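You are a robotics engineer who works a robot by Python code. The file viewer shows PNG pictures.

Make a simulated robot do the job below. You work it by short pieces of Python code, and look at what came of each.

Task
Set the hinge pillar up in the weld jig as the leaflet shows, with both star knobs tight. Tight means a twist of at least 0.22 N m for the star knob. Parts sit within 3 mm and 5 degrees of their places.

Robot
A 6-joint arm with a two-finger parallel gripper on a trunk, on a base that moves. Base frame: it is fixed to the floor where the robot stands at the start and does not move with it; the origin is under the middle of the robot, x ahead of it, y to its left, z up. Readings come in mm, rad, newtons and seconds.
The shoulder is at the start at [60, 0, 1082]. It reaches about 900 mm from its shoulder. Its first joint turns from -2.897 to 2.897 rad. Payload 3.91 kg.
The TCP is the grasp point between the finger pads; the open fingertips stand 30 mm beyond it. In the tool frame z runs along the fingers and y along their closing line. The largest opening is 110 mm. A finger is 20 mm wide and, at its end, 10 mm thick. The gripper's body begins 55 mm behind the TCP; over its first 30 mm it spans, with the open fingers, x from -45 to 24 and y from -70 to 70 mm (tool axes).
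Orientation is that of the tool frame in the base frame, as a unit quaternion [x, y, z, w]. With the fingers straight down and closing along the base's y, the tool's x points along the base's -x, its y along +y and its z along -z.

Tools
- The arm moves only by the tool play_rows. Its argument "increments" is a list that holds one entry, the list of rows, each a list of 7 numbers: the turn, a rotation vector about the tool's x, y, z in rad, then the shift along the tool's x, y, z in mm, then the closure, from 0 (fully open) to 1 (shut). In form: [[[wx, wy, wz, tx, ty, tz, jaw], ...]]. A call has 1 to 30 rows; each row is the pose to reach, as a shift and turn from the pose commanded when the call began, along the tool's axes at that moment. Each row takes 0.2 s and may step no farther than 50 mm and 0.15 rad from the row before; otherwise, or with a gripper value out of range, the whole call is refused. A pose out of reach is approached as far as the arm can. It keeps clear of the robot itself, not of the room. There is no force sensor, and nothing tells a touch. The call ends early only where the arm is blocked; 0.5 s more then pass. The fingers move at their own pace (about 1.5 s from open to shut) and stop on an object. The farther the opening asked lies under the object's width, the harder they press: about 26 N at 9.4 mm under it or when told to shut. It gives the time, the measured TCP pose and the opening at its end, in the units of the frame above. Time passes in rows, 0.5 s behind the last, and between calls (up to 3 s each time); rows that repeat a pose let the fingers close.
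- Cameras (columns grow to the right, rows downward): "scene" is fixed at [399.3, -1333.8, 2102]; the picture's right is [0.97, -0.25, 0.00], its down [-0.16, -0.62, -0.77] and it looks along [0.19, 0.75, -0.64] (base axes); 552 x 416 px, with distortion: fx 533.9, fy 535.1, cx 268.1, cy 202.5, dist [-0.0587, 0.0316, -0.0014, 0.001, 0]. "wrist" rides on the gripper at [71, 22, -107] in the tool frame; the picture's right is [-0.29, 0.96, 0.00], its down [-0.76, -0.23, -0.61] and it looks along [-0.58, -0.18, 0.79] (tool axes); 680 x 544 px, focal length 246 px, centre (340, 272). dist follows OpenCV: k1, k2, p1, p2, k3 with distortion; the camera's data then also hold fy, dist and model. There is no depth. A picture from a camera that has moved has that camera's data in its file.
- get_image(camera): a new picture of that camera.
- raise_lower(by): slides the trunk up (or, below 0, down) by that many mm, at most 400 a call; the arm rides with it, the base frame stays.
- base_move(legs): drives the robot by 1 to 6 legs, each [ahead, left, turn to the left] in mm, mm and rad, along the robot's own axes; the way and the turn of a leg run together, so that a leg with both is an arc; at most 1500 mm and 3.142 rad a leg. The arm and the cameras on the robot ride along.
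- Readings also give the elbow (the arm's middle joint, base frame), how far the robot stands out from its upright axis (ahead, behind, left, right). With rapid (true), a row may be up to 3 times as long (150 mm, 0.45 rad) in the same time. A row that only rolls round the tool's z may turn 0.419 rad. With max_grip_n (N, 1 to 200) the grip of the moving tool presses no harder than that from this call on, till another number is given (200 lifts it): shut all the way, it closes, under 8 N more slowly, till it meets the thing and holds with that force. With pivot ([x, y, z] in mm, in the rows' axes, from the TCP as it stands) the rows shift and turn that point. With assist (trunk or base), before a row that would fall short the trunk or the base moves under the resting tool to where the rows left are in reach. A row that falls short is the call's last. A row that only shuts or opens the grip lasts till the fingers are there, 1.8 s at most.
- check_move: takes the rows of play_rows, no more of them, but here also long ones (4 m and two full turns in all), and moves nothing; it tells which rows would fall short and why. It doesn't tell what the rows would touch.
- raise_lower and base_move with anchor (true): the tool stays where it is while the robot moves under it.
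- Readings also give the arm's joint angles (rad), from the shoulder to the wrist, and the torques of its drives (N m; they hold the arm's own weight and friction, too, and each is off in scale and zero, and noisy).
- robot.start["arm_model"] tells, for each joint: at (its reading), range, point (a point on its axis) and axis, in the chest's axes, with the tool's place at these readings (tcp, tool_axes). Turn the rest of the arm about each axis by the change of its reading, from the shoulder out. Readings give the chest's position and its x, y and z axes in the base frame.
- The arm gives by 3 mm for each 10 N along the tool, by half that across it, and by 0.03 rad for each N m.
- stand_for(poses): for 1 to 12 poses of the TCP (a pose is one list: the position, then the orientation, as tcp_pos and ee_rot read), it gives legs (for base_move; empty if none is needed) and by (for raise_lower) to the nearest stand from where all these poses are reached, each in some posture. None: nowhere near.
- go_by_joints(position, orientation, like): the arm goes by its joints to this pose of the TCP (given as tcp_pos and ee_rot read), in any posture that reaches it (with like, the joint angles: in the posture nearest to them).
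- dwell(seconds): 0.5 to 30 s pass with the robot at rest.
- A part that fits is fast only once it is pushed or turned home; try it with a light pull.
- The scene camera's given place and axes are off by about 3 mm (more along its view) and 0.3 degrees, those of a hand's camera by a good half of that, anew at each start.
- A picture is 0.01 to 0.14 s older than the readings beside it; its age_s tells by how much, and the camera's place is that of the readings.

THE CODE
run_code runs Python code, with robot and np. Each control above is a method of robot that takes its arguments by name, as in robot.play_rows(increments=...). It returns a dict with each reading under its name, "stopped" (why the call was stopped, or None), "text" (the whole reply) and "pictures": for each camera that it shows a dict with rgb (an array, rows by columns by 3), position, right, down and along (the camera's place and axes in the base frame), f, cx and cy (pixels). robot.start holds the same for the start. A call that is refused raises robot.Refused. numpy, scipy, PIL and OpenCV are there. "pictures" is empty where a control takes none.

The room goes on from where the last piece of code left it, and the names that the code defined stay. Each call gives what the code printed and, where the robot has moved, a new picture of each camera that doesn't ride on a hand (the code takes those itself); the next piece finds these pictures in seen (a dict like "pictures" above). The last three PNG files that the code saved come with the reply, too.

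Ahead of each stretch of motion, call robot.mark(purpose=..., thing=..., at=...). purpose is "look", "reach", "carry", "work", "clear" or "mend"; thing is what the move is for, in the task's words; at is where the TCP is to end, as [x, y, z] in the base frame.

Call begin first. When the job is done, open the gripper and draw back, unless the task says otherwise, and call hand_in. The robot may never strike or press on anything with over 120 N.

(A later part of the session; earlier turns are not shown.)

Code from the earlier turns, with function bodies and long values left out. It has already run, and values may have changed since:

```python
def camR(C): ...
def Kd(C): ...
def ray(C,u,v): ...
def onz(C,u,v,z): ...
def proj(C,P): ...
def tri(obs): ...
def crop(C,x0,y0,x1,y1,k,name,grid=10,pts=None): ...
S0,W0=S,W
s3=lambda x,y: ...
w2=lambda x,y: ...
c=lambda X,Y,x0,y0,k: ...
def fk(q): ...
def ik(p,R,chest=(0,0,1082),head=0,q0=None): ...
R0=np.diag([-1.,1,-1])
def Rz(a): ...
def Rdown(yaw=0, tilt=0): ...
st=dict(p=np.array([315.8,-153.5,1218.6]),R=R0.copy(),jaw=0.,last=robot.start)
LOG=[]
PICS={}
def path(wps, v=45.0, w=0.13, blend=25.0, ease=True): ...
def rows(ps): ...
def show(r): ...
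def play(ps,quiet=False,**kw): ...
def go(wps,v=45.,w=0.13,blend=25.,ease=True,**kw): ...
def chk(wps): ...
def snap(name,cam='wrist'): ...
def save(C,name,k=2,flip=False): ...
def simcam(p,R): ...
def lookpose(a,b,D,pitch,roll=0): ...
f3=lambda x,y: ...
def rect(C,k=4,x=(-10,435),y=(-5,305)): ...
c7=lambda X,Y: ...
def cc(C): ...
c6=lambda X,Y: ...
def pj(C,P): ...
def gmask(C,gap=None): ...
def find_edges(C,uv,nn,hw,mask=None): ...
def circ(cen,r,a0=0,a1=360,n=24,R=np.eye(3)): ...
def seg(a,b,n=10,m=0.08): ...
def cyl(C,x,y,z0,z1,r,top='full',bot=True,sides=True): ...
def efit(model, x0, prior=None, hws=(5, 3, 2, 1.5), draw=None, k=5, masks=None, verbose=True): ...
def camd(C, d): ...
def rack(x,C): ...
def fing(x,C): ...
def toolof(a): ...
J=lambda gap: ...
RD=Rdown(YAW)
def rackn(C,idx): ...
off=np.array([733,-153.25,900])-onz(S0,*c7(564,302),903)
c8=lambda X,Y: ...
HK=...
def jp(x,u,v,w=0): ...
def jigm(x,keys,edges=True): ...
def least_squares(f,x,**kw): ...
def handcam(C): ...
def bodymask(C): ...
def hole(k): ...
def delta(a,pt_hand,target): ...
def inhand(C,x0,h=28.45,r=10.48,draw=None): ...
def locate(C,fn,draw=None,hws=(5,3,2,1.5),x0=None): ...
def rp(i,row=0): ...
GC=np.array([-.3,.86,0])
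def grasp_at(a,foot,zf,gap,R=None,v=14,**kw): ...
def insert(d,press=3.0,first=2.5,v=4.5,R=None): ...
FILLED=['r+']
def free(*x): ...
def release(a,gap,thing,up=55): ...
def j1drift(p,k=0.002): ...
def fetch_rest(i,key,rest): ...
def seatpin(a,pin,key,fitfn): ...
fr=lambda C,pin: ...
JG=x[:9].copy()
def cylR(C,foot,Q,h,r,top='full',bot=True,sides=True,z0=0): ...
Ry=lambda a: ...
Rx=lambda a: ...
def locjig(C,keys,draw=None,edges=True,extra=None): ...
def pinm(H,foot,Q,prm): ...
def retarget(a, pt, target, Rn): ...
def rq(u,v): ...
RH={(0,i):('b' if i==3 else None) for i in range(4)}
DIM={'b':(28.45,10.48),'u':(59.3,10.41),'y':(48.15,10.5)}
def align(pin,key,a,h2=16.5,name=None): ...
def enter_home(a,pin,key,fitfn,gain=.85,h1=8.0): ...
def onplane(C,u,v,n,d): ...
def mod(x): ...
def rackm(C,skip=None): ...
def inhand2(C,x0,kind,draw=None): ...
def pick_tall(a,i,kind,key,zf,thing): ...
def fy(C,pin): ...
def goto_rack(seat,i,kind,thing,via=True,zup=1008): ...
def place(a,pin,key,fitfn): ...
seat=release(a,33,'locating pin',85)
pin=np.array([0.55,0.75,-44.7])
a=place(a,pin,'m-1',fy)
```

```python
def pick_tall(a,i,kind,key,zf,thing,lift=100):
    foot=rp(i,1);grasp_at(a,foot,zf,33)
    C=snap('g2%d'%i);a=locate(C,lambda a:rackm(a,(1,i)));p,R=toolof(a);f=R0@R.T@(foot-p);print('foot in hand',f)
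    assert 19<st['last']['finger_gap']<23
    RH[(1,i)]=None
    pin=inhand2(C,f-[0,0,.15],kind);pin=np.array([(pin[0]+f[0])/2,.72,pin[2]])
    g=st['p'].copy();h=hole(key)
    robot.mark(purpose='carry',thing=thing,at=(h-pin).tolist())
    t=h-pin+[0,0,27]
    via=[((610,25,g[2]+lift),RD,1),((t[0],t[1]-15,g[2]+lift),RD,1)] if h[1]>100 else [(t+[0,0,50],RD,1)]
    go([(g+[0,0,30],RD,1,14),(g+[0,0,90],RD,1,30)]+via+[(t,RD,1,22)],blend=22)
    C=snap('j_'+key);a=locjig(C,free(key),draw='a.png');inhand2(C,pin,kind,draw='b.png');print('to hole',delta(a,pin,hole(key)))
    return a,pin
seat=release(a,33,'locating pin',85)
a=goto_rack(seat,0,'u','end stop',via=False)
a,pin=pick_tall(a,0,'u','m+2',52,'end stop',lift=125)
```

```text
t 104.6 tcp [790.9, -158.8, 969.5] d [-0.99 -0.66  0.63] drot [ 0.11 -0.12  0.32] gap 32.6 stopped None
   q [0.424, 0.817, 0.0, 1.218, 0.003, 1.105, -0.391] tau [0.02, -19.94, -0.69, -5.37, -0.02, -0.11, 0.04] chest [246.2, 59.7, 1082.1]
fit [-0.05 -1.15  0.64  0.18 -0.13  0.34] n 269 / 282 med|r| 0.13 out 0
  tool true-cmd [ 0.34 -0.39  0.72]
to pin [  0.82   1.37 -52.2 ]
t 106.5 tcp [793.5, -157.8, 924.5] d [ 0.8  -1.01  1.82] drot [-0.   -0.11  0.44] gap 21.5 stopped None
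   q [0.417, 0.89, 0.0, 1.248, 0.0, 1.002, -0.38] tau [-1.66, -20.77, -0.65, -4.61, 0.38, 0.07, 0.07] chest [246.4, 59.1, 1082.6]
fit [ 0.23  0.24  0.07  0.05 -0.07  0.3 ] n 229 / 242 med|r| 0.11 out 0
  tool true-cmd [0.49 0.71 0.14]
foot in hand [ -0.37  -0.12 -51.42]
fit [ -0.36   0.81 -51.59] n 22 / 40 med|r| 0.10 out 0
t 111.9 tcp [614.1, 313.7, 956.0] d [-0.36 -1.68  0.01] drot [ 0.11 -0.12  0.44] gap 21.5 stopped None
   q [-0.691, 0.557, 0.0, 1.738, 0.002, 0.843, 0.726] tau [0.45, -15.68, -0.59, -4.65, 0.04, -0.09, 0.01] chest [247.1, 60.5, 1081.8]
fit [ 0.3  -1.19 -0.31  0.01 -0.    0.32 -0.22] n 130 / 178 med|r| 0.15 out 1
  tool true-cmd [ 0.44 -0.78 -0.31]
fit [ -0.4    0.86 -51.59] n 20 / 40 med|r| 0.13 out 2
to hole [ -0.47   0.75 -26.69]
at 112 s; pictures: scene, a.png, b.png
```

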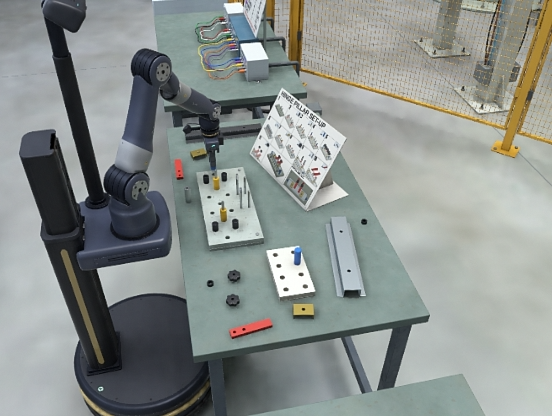

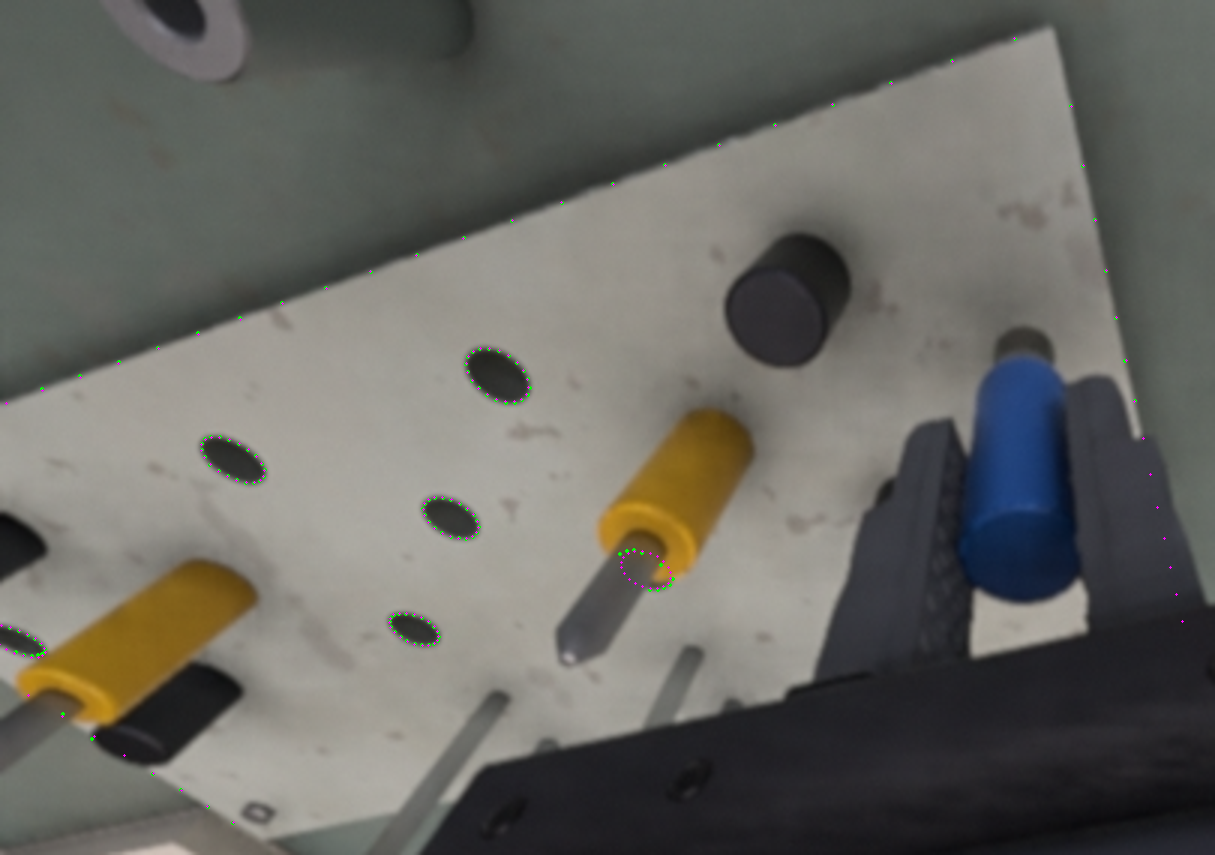

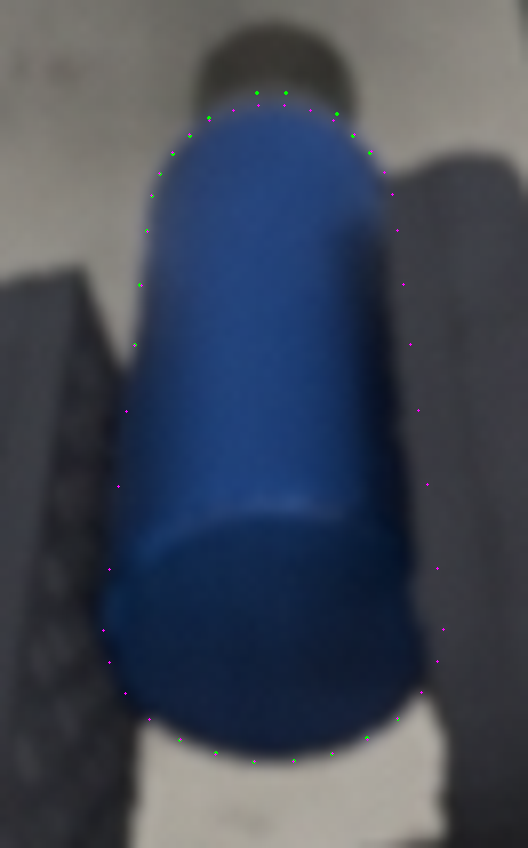

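```python
_locjig=locjig
def pinsm(a):
    L=[]
    for k in FILLED:
        h=hole(k)
        if k[0] in 'fr': L+=cyl(a,h[0],h[1],h[2],h[2]+28.5,10.55,top='far')
        elif k[-1]=='1': L+=cyl(a,h[0],h[1],h[2],h[2]+48.3,10.7,top=None)
        else: L+=cyl(a,h[0],h[1],h[2],h[2]+59.5,10.65,top='far')
    return L
def locjig(C,keys,draw=None,edges=True,extra=pinsm): return _locjig(C,keys,draw,edges,extra)
a=locjig(PICS['j_m+2'],free('m+2'),draw='a.png');print(delta(a,pin,hole('m+2')))
def fu(C,pin): inhand2(C,pin,'u');return pin
a=place(a,pin,'m+2',fu)
```

```text
fit [-0.3  -1.22 -0.31  0.04 -0.05  0.43 -0.18] n 260 / 390 med|r| 0.22 out 7
  tool true-cmd [-0.03 -0.63 -0.27]
[ -0.05   0.58 -26.73]
t 113.0 tcp [614.6, 313.8, 945.9] d [ 0.1  -2.29  0.14] drot [ 0.11 -0.12  0.44] gap 21.5 stopped None
   q [-0.693, 0.578, 0.0, 1.745, 0.0, 0.815, 0.728] tau [0.41, -14.76, -0.58, -4.87, 0.0, -0.04, -0.02] chest [247.1, 60.6, 1081.8]
fit [-0.74 -2.14 -0.08  0.06 -0.06  0.4  -0.15] n 241 / 390 med|r| 0.21 out 7
  tool true-cmd [-0.46 -1.53 -0.03]
to hole [  0.33   0.75 -16.74]
t 114.2 tcp [613.1, 315.1, 937.5] d [-1.68 -1.63  0.48] drot [-0.11  0.    0.44] gap 21.5 stopped None
   q [-0.696, 0.599, 0.0, 1.745, -0.002, 0.796, 0.733] tau [-0.86, -15.54, -0.69, -5.35, 0.14, -0.43, 0.06] chest [247.1, 60.4, 1081.8]
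fit [-0.76 -1.68  0.25 -0.   -0.05  0.39 -0.14] n 224 / 390 med|r| 0.22 out 6
  tool true-cmd [-0.49 -1.21  0.32]
fit [ -0.36   0.83 -51.59] n 22 / 40 med|r| 0.04 out 0
entered? [ 0.09 -0.15 -8.35]
t 115.0 tcp [615.3, 316.3, 929.2] d [ 0.48 -0.37  3.03] drot [-0.   -0.11  0.44] gap 21.5 stopped None
   q [-0.693, 0.62, 0.0, 1.749, 0.0, 0.771, 0.73] tau [0.58, -14.23, -0.68, -3.89, 0.1, -0.43, -0.03] chest [246.9, 60.4, 1081.9]
fit [-0.03 -1.57  2.57 -0.03  0.02  0.38 -0.15] n 218 / 390 med|r| 0.23 out 5
  tool true-cmd [ 0.09 -1.15  2.56]
fit [ -0.29   0.81 -51.6 ] n 22 / 40 med|r| 0.06 out 0
left [-0.46 -0.12  0.26]
at 115 s; pictures: scene, a.png
```

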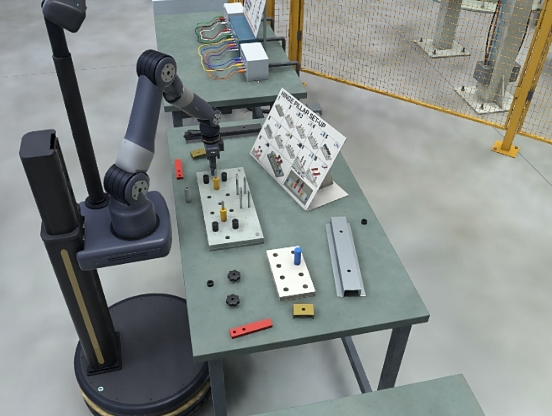

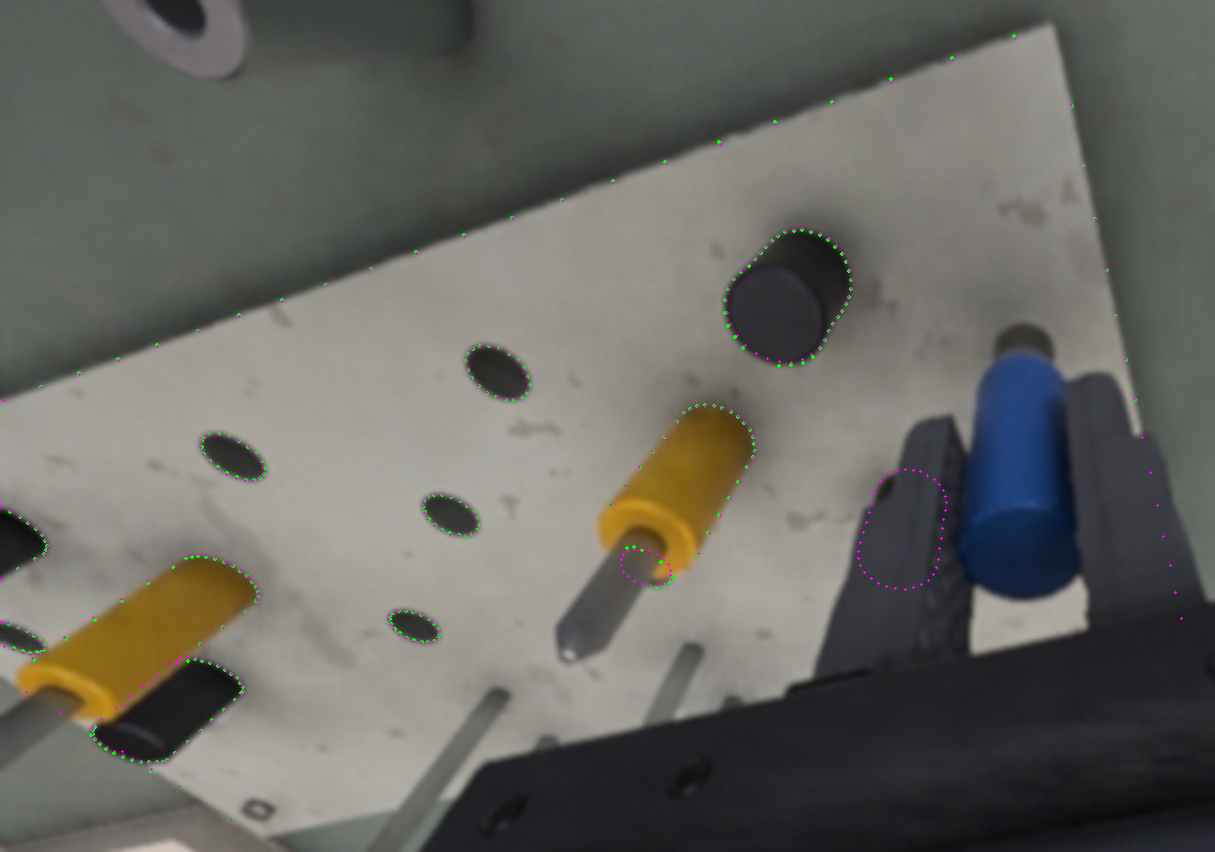

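```python
seat=release(a,33,'end stop',80)
a=goto_rack(seat,1,'u','end stop',via=True,zup=1012)
a,pin=pick_tall(a,1,'u','m-2',52,'end stop')
a=place(a,pin,'m-2',fu)
```

```text
t 120.7 tcp [790.3, -209.5, 969.0] d [ 0.82 -1.42  0.13] drot [0.   0.   0.44] gap 32.6 stopped None
   q [0.506, 0.867, 0.0, 1.124, 0.002, 1.147, -0.471] tau [-0.09, -21.07, -0.64, -5.58, -0.06, -0.08, 0.06] chest [247.4, 59.2, 1081.2]
fit [ 0.73 -0.95 -0.08  0.06 -0.09  0.31] n 266 / 266 med|r| 0.10 out 0
  tool true-cmd [ 1.03 -0.46  0.  ]
to pin [  0.17   1.54 -51.48]
t 122.6 tcp [790.2, -207.5, 925.3] d [ 0.55 -0.96  1.9 ] drot [0.   0.11 0.32] gap 21.6 stopped None
   q [0.501, 0.934, 0.0, 1.155, 0.0, 1.052, -0.466] tau [-0.73, -21.09, -0.65, -5.22, 0.14, 0.07, 0.07] chest [247.4, 59.0, 1081.2]
fit [0.68 0.08 0.35 0.03 0.03 0.3 ] n 226 / 226 med|r| 0.08 out 0
  tool true-cmd [0.75 0.51 0.29]
foot in hand [  0.12  -0.07 -52.29]
fit [  0.01   0.84 -52.48] n 22 / 40 med|r| 0.19 out 0
t 126.4 tcp [597.8, -45.3, 958.7] d [ 0.76 -1.08  1.82] drot [ 0.11 -0.    0.32] gap 21.5 stopped None
   q [0.344, 0.374, 0.0, 2.028, 0.002, 0.74, -0.309] tau [0.43, -10.59, -0.65, -4.37, 0.03, 0.02, 0.0] chest [246.9, 59.6, 1081.2]
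fit [ 0.74 -1.89  0.53  0.3   0.22  0.49  0.05] n 175 / 410 med|r| 0.21 out 5
  tool true-cmd [ 0.54 -0.73  0.13]
fit [ -0.08   0.83 -52.51] n 20 / 40 med|r| 0.22 out 1
to hole [ -0.36   0.46 -27.14]
t 127.3 tcp [597.2, -44.1, 946.6] d [ 0.15 -0.43  0.36] drot [0.12 0.11 0.32] gap 21.5 stopped None
   q [0.342, 0.405, 0.0, 2.035, 0.002, 0.703, -0.307] tau [-0.18, -11.36, -0.66, -4.21, -0.08, -0.09, 0.06] chest [246.9, 59.6, 1081.2]
fit [ 0.93 -2.5   0.44  0.31  0.14  0.44  0.06] n 159 / 410 med|r| 0.24 out 5
  tool true-cmd [ 0.86 -1.39  0.14]
to hole [ -0.77   0.56 -16.51]
t 128.4 tcp [597.3, -44.5, 938.7] d [ 0.9  -1.3   0.96] drot [0.12 0.11 0.32] gap 21.5 stopped None
   q [0.34, 0.429, 0.0, 2.044, 0.002, 0.67, -0.307] tau [-0.2, -11.58, -0.58, -3.94, -0.1, 0.06, 0.05] chest [247.0, 59.6, 1081.2]
fit [ 0.87 -2.67 -0.27  0.33  0.08  0.43  0.08] n 153 / 410 med|r| 0.25 out 10
  tool true-cmd [ 0.91 -1.54 -0.5 ]
fit [ -0.04   0.83 -52.52] n 22 / 40 med|r| 0.21 out 0
entered? [-0.22  0.21 -7.36]
t 129.2 tcp [595.5, -45.2, 930.2] d [-0.81 -2.09  2.32] drot [0.   0.   0.32] gap 21.7 stopped None
   q [0.34, 0.452, 0.0, 2.049, 0.0, 0.639, -0.305] tau [-0.46, -9.6, -0.65, -2.92, -0.02, 0.05, 0.05] chest [246.1, 60.0, 1081.5]
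fit [ 0.83 -2.75  1.21  0.32  0.06  0.47  0.12] n 141 / 410 med|r| 0.26 out 8
  tool true-cmd [ 0.92 -1.57  0.99]
fit [ -0.07   0.85 -52.51] n 22 / 40 med|r| 0.22 out 0
left [-0.16  0.17  1.  ]
at 129 s; pictures: scene, a.png, b.png
```

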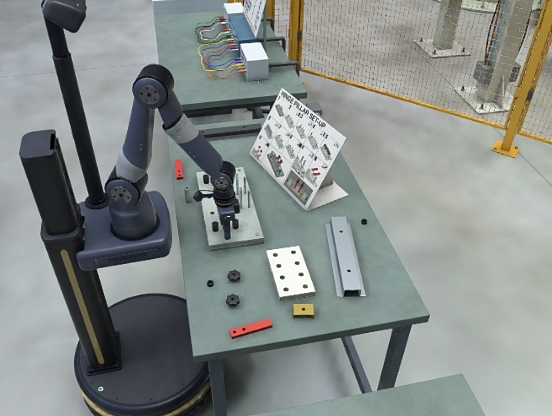

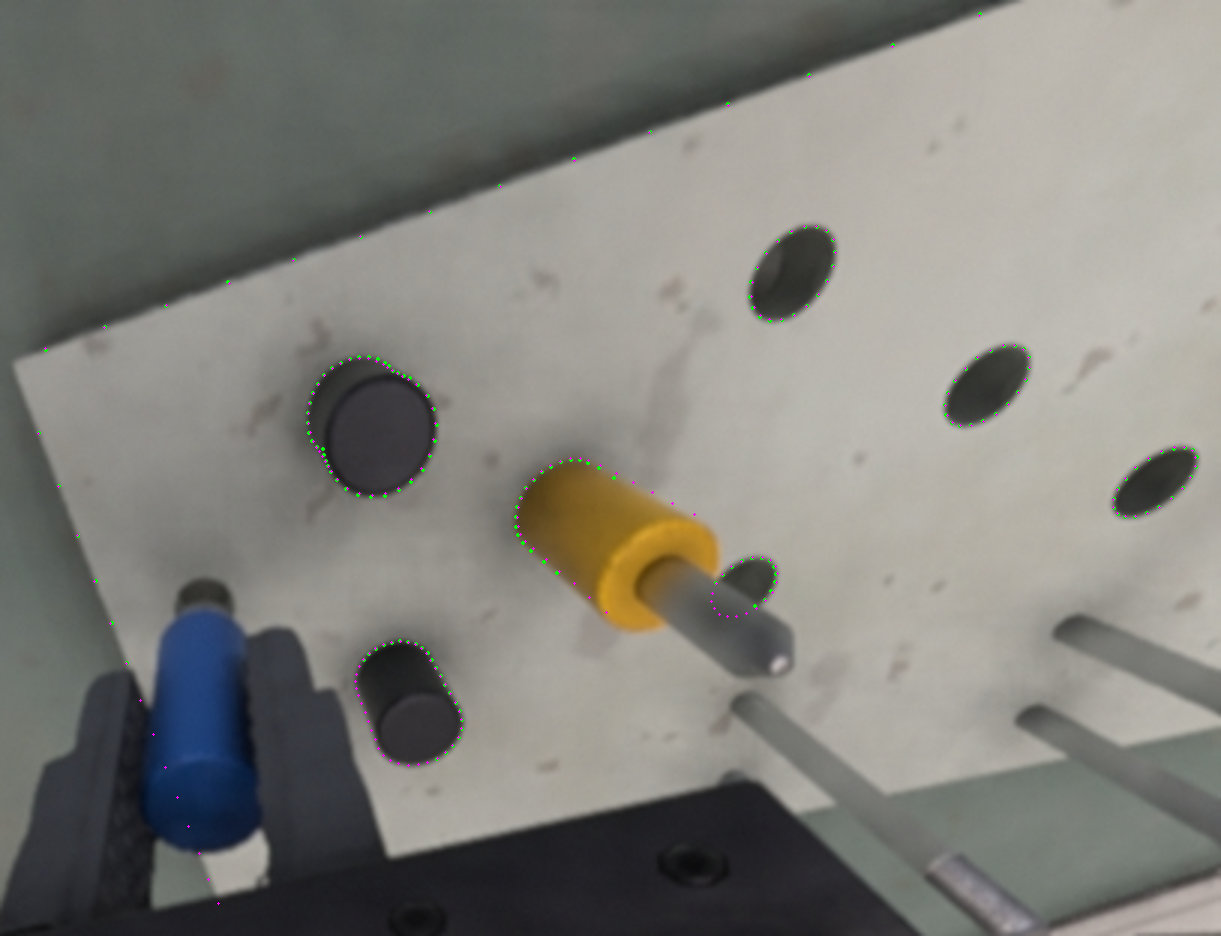

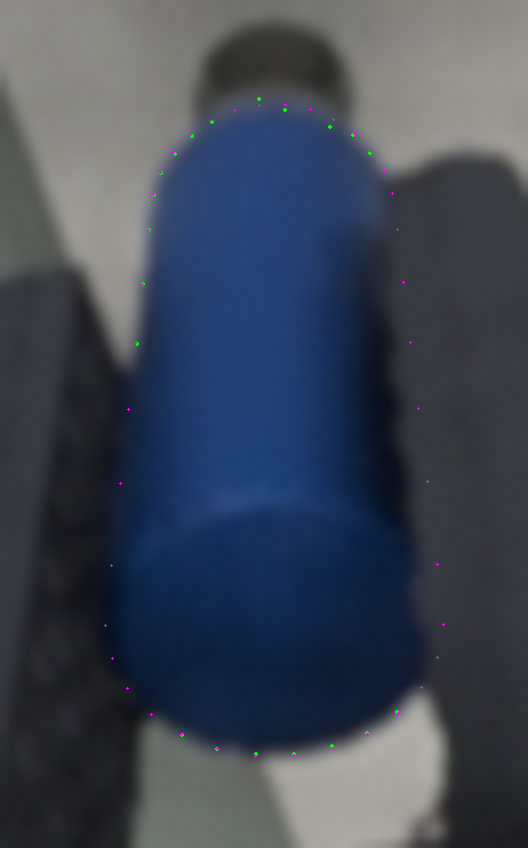

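```python
aS=a
tj=locjig(PICS['j1'],list(HK),extra=None)
def tojig(P): return Rz(-JG[3])@(np.array(P)-JG[:3])
for uv in [(514,524),(538,565),(375,560),(408,597)]: print(tojig(onz(tj,*w2(*uv),JG[2])))
ta=PICS['j_m-1']['true'];tb=PICS['j_m-2']['true']
P0=tojig(onz(tj,*w2(375,560),JG[2]))
print(least_squares(lambda z:pj(tj,jp(JG,P0[0],P0[1],z[0]))[0]-w2(257,708),[100]).x)
save(PICS['j_m-2'],'a.png',2)
for uv in [(202,131),(243,126.5),(184.5,131),(185.5,136),(260,122.3)]: print(onz(S0,*uv,876)+off)
L1t=PICS['L1'];print(tri([(L1t,*f3(216,1289)),(S0,260,122.3)]))
```

```text
fit [-0.22  0.37 -0.14 -0.06  0.02 -0.05 -0.07] n 304 / 318 med|r| 0.16 out 0
  tool true-cmd [-0.29  0.2  -0.13]
[71.52 39.09  0.  ]
[98.87 38.41  0.  ]
[ 71.25 -41.8    0.  ]
[ 99.08 -41.46   0.  ]
[89.4]
[618.36 640.96 873.  ]
[797.33 632.76 873.  ]
[545.11 659.92 873.  ]
[544.12 619.09 873.  ]
[877.36 648.46 873.  ]
(array([858.14, 601.8 , 898.47]), [4.92, 1.35])
at 129 s; pictures: a.png
```

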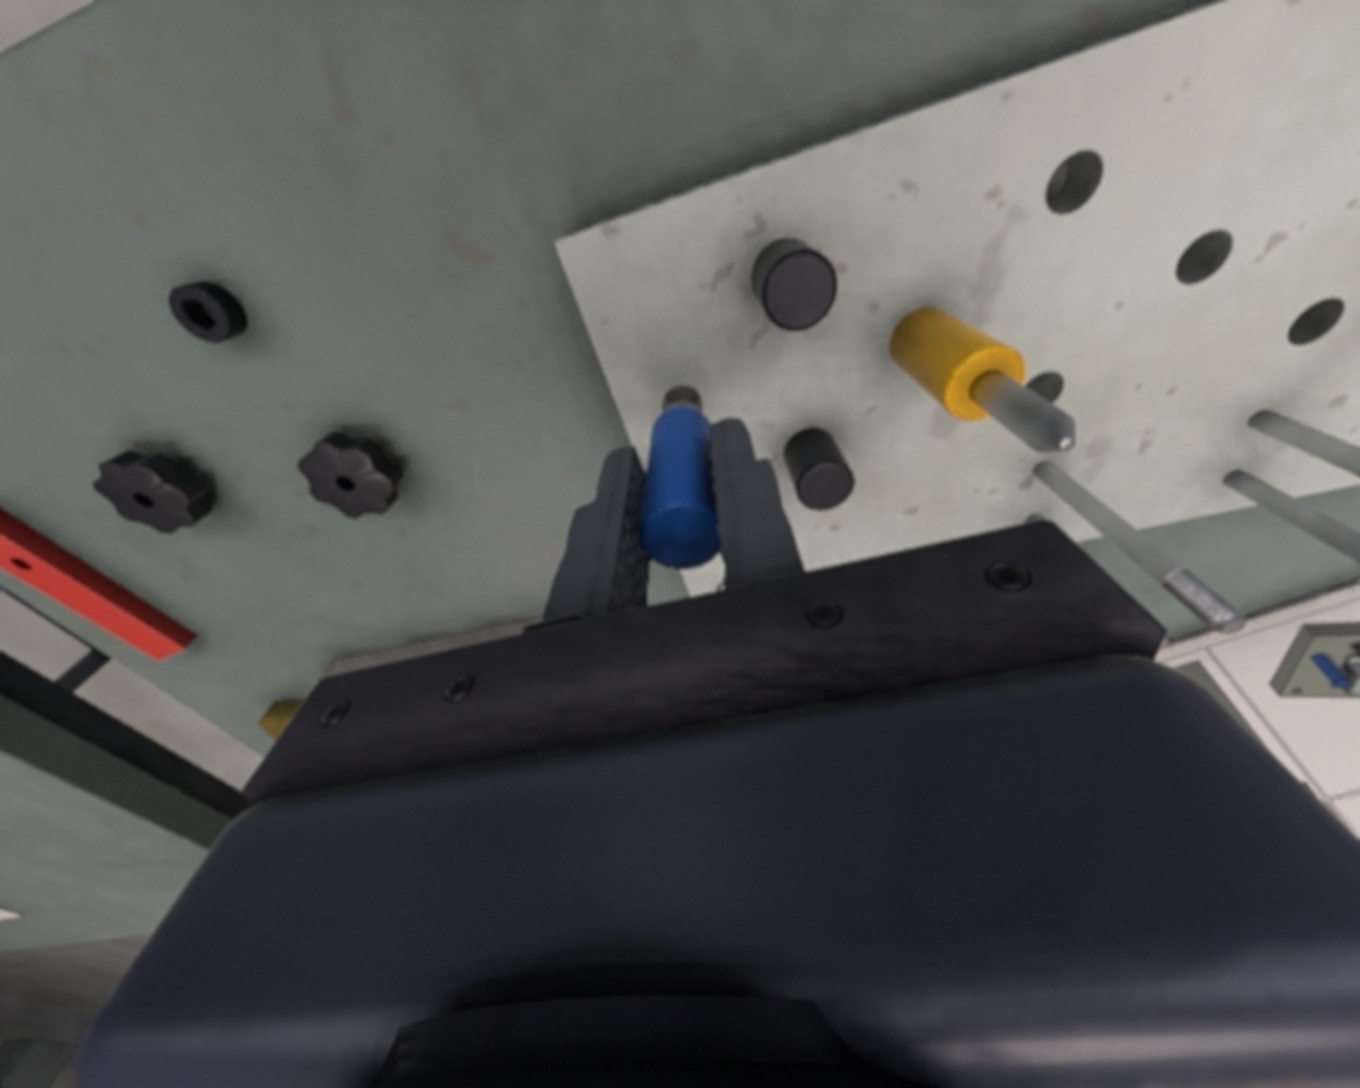

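```python
def base(leg,**kw):
    r0=st['last'];r=robot.base_move(legs=[leg],**kw)
    b0=np.array(r0['robot x, y, heading']);b1=np.array(r['robot x, y, heading']);dh=b1[2]-b0[2];Q=Rz(np.degrees(dh))
    p=st['p'].copy();p=Q@(p-[b0[0],b0[1],0])+[b1[0],b1[1],0]
    print('base',b0,b1,'by odometry',p,'by tcp',st['p']+np.array(r['tcp_pos'])-r0['tcp_pos'])
    st['p']=p;st['R']=Q@st['R'];st['last']=r;show(r);return r
seat=release(aS,33,'end stop',80)
robot.mark(purpose='reach',thing='dark inner channel',at=[708,637,890])
go([((seat[0],seat[1],1020),RD,J(33),28),((625,220,1020),RD,J(55)),((706,545,1000),RD,J(62))],blend=25)
base([0,90,0])
C=snap('d1');save(C,'w.png')
```

```text
t 134.5 tcp [704.8, 543.8, 1002.0] d [-1.2 -1.2  2. ] drot [-0.11  0.    0.21] gap 61.4 stopped None
   q [-0.885, 1.044, 0.0, 0.686, -0.002, 1.41, 0.923] tau [0.26, -24.24, -0.61, -6.28, 0.01, -0.08, 0.01] chest [246.7, 62.2, 1082.9]
base [247.5  55.9  -0. ] [244.7 147.5  -0. ] by odometry [ 703.2  636.6 1000. ] by tcp [ 708.   632.7 1001.7]
t 135.7 tcp [706.8, 631.5, 1003.7] d [ 3.6 -5.1  3.7] drot [-0.11  0.   -0.02] gap 61.4 stopped None
   q [-0.881, 1.038, 0.0, 0.693, -0.002, 1.408, 0.922] tau [-0.88, -22.88, -0.65, -6.55, 0.03, 0.0, 0.06] chest [246.9, 148.9, 1082.2]
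at 136 s; pictures: scene, w.png
```

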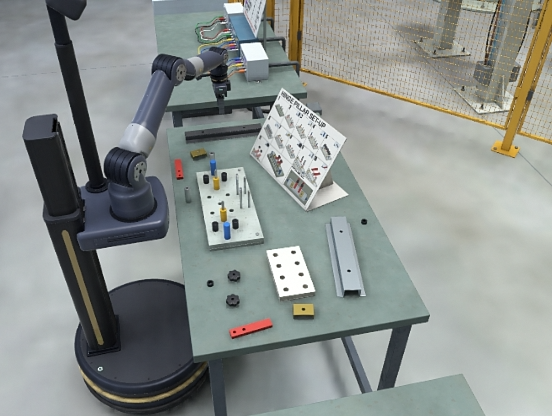

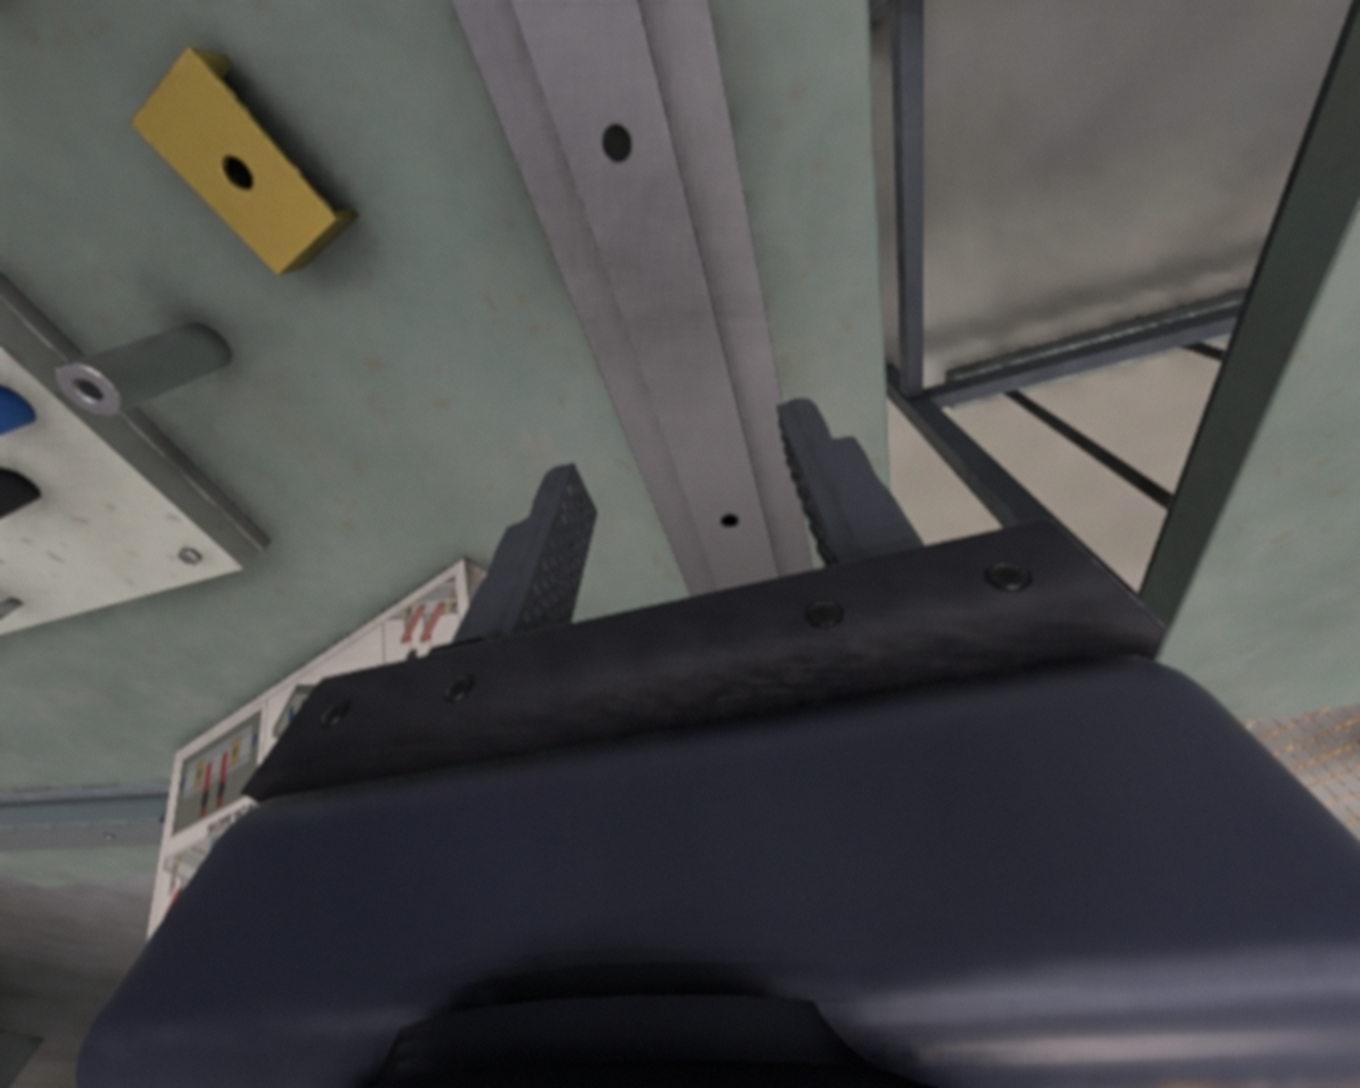

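```python
print(LOG[-1][3]['chest axes'],st['last']['chest axes'],st['last']['robot x, y, heading'])
dh=np.degrees(st['last']['chest axes'][0][1]-LOG[-1][3]['chest axes'][0][1]);print(dh)
st['p']=np.array([706.5,633,1000.]);st['R']=Rz(dh)@RD
C=PICS['d1'];C['cmd']=(st['p'].copy(),st['R'].copy(),st['jaw']);c0=camd(cc(C),np.zeros(6))
for z in (872,876,880):
    h1,h2=onz(c0,*w2(617,143),z),onz(c0,*w2(730,520),z);print(z,h1,h2,np.linalg.norm(h1-h2))
for uv in[(512,0),(640,0),(452,0),(709,0)]: print(onz(c0,*w2(*uv),875),onz(c0,*w2(*uv),853))
def beamm(x,lo=-150,hi=150,holes=(-90,90),fl=True,R=None):
    cen=np.array(x[:3]);Q=Rz(x[3]) if R is None else R;hw,fw,h,r=x[4:8]
    P=lambda u,v,w:cen+Q@[u,v,w]
    L=[circ(P(u,0,0),r,n=16,R=Q) for u in holes]
    for s in(-1,1):
        L.append(seg(P(lo,s*hw,0),P(hi,s*hw,0),24,.01))
        if fl:L.append(seg(P(lo,s*fw,-h),P(hi,s*fw,-h),24,.01))
    return L
h1,h2=onz(c0,*w2(617,143),875),onz(c0,*w2(730,520),875);m=(h1+h2)/2
xd=efit(lambda x:[(c0,beamm(x,-120,130))],[m[0],m[1],875,np.degrees(np.arctan2(*(h2-h1)[1::-1])),21,45,22,5.5],lambda x:(x[2]-x[6]-853)*1,draw='a.png',k=3,hws=(5,3,2,1.5))
```

```text
[[1.0, -0.0028, -0.0007], [0.0028, 1.0, -0.0017], [0.0007, 0.0017, 1.0]] [[1.0, -0.0049, -0.0007], [0.0049, 1.0, -0.0009], [0.0007, 0.0009, 1.0]] [244.7, 147.5, -0.003]
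-0.12032113697747288
872 [621.82 638.47 872.  ] [798.79 631.03 872.  ] 177.1234816268525
876 [622.07 638.81 876.  ] [796.03 631.5  876.  ] 174.10861385448055
880 [622.32 639.14 880.  ] [793.27 631.96 880.  ] 171.09374608210857
[578.07 621.46 875.  ] [572.52 617.98 853.  ]
[591.83 660.24 875.  ] [587.59 660.43 853.  ]
[571.62 603.29 875.  ] [565.46 598.08 853.  ]
[599.25 681.14 875.  ] [595.71 683.31 853.  ]
fit [711.55 634.02 870.14  -2.66  19.53  43.01  17.18   5.39] n 81 / 128 med|r| 0.11 out 3
at 136 s; pictures: a.png
```

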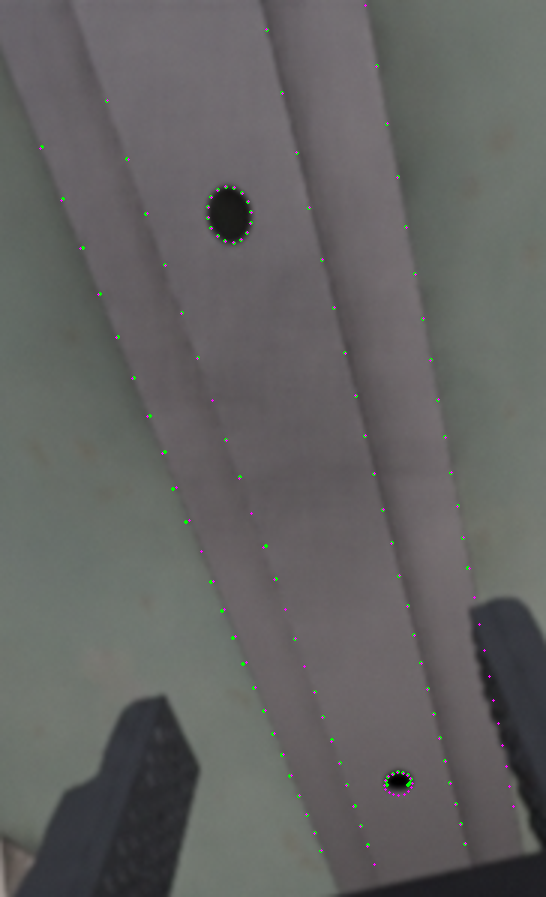

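```python
Rb=Rdown(xd[3])
go([((xd[0]-.5,xd[1]-.8,960),Rb,J(58),25),((xd[0]-.5,xd[1]-.8,918),Rb,J(56),18)])
C=snap('d2');c1=camd(cc(C),np.zeros(6))
def mod(x):
    a=camd(c0,x[8:14]);b=camd(c1,x[14:20]);return [(a,beamm(x,-120,130)),(b,beamm(x,-100,60,holes=(-90,)))]
sg=np.array([.8,.8,.8,.15,.15,.2]*2)
x=efit(mod,np.r_[xd,np.zeros(12)],lambda x:x[8:]/sg*.3,draw='a.png',k=2,hws=(5,3,2,1.5));xd2=x
save(C,'w.png')
```

```text
t 137.1 tcp [710.4, 632.3, 921.1] d [-0.65 -0.92  3.1 ] drot [ 0.11 -0.    0.13] gap 56.6 stopped None
   q [-0.878, 1.141, 0.0, 0.749, 0.002, 1.248, 0.915] tau [0.28, -24.86, -0.57, -6.06, 0.01, -0.03, 0.02] chest [247.2, 152.0, 1081.9]
fit [712.3  633.48 870.74  -2.68  19.57  43.03  17.83   5.48   0.72  -0.18   0.48  -0.08  -0.01  -0.01  -0.72   0.18  -0.48   0.11   0.02   0.01] n 146 / 240 med|r| 0.12 out 5
at 137 s; pictures: scene, a.png, w.png
```

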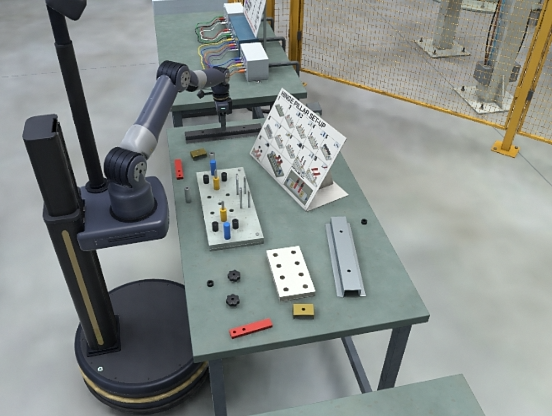

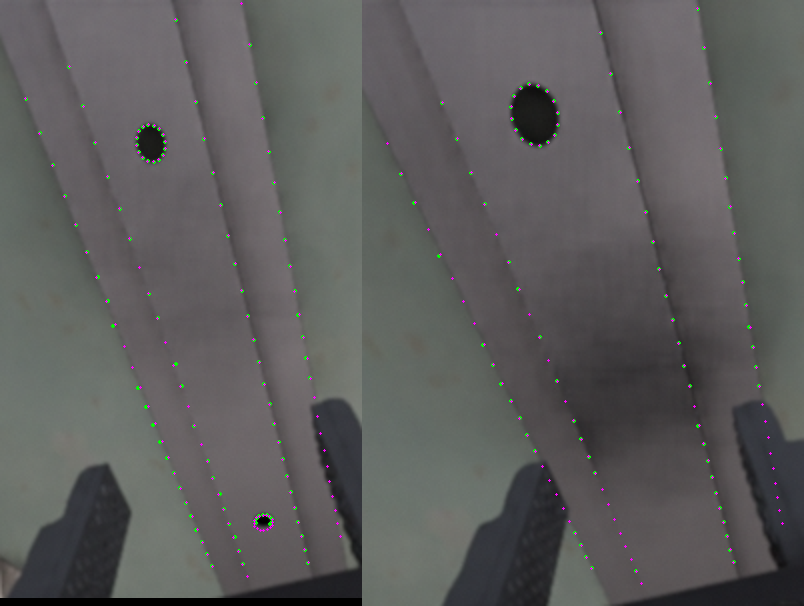

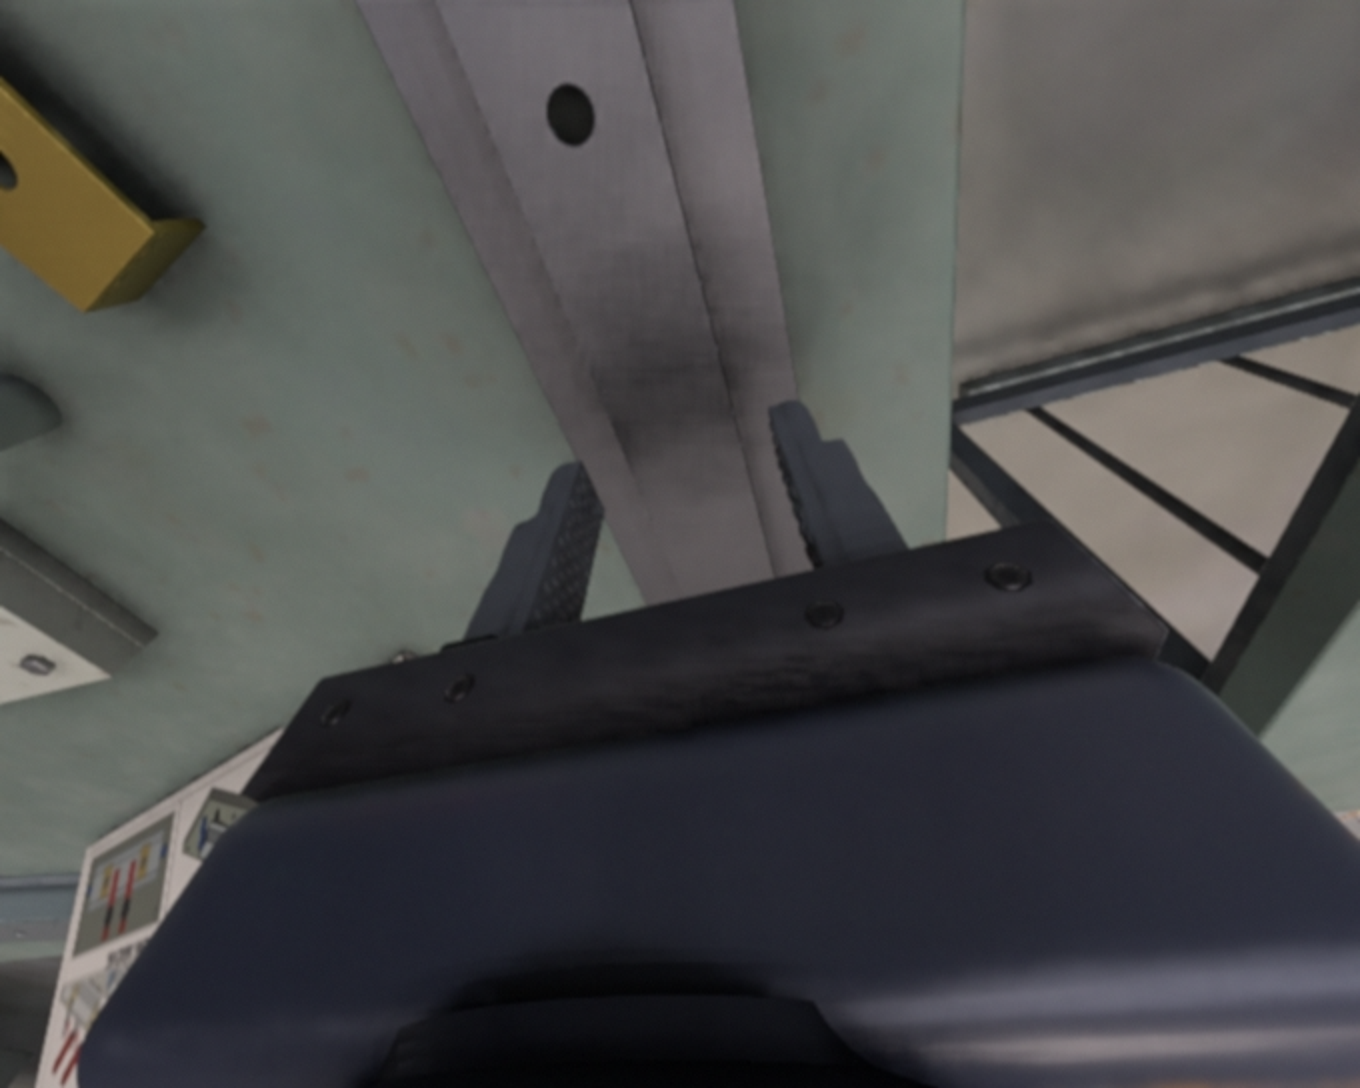

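```python
b=camd(c1,xd2[14:20]);cen=xd2[:3].copy()
grasp_at(b,cen,15.5,54)
C=snap('d3');H=handcam(C)
DB=xd2[4:8].copy()
def beamhand(C,x0,DB,draw=None,tilt=False):
    H=handcam(C)
    def m(x):
        Q=Rz(x[3])@Ry(x[4]);return [(H,beamm(np.r_[x[:4],DB],-100,50,holes=(-90,),R=Q))]
    return efit(m,x0,lambda x:np.r_[(x[2]-x0[2])*(.5),(x[4]-x0[4])*(.2 if tilt else 3)],masks=[bodymask(H)],draw=draw,k=3,hws=(5,3,2,1.5))
bh=beamhand(C,np.array([0,.7,-15.5,0,0]),DB)
g=st['p'].copy()
robot.mark(purpose='carry',thing='dark inner channel',at=[606,136,945])
go([(g+[0,0,40],Rb,1,12)])
C=snap('d4');bh2=beamhand(C,bh,DB,draw='a.png',tilt=True)
```

```text
t 139.2 tcp [715.1, 632.0, 891.1] d [ 1.79 -0.19  4.31] drot [0.   0.11 0.25] gap 39.8 stopped None
   q [-0.873, 1.19, 0.0, 0.747, 0.0, 1.204, 0.909] tau [1.28, -24.87, -0.66, -6.15, -0.25, -0.3, -0.01] chest [247.0, 152.0, 1081.9]
fit [ -1.24   0.97 -17.85  -0.07   0.06] n 58 / 112 med|r| 0.17 out 1
t 141.2 tcp [712.8, 632.6, 927.1] d [-0.51  0.41  0.31] drot [-0.23  0.12  0.13] gap 39.8 stopped None
   q [-0.873, 1.136, 0.0, 0.737, 0.0, 1.272, 0.911] tau [0.09, -29.19, -0.6, -7.93, -0.06, -0.1, 0.05] chest [247.5, 152.3, 1081.9]
fit [ -1.23   0.9  -18.62  -0.12   0.65] n 61 / 112 med|r| 0.15 out 2
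at 141 s; pictures: scene, a.png
```

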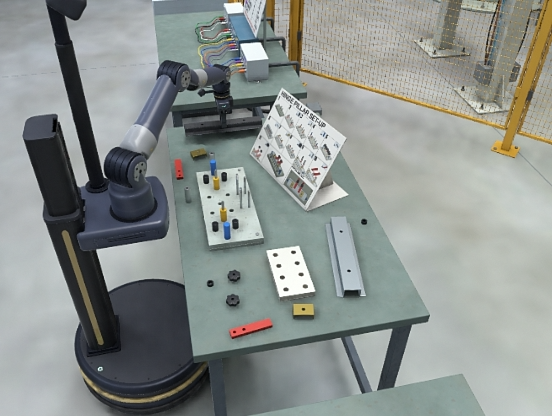

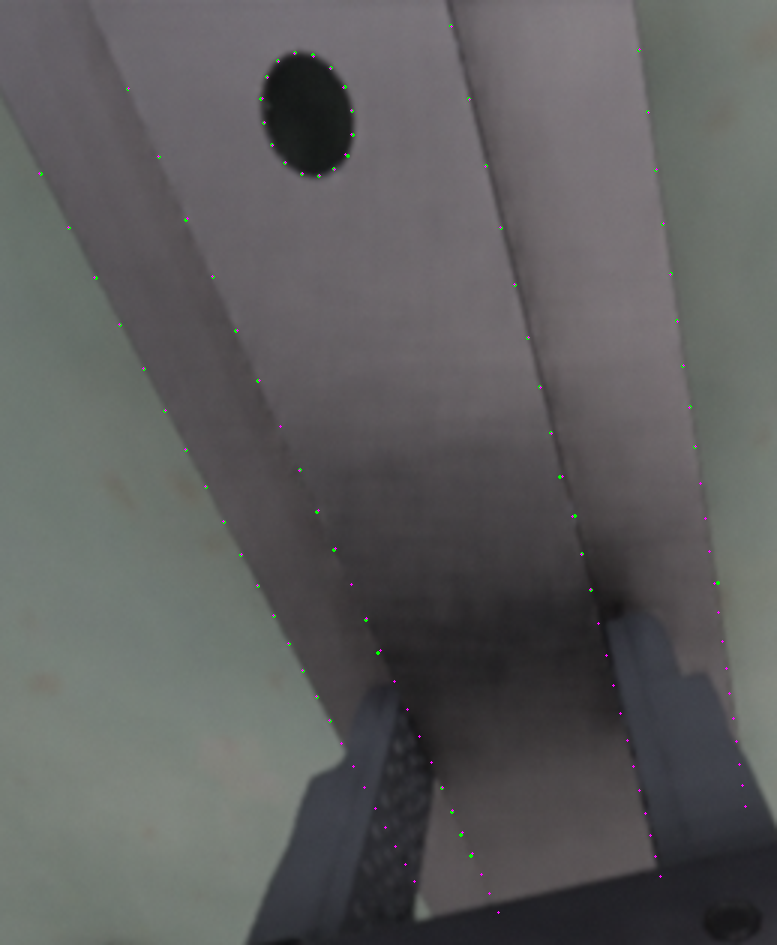

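```python
RJ=Rdown(JG[3]+90);jc=jp(JG,0,0)
g=st['p'].copy()
go([(g+[-5,-5,95],Rdown(0),1,30),((660,460,1030),Rdown(45),1,35),((jc[0]+5,200,1030),RJ,1,35),((jc[0],jc[1],1026),RJ,1,25),((jc[0],jc[1],1005),RJ,1,12)],w=.09,blend=25)
C=snap('d5');save(C,'w.png');bh3=beamhand(C,bh,DB,tilt=True)
```

```text
t 147.4 tcp [606.8, 136.4, 1008.4] d [1.2 0.1 3.4] drot [-0.17 -0.16  0.11] gap 39.8 stopped None
   q [0.042, 0.229, 0.0, 2.005, -0.003, 0.904, -1.571] tau [0.42, -10.39, -0.64, -6.37, -0.02, 0.0, -0.01] chest [247.6, 150.1, 1081.6]
fit [ -1.38   1.22 -17.89  -0.13   0.4 ] n 56 / 112 med|r| 0.19 out 1
at 147 s; pictures: scene, w.png
```

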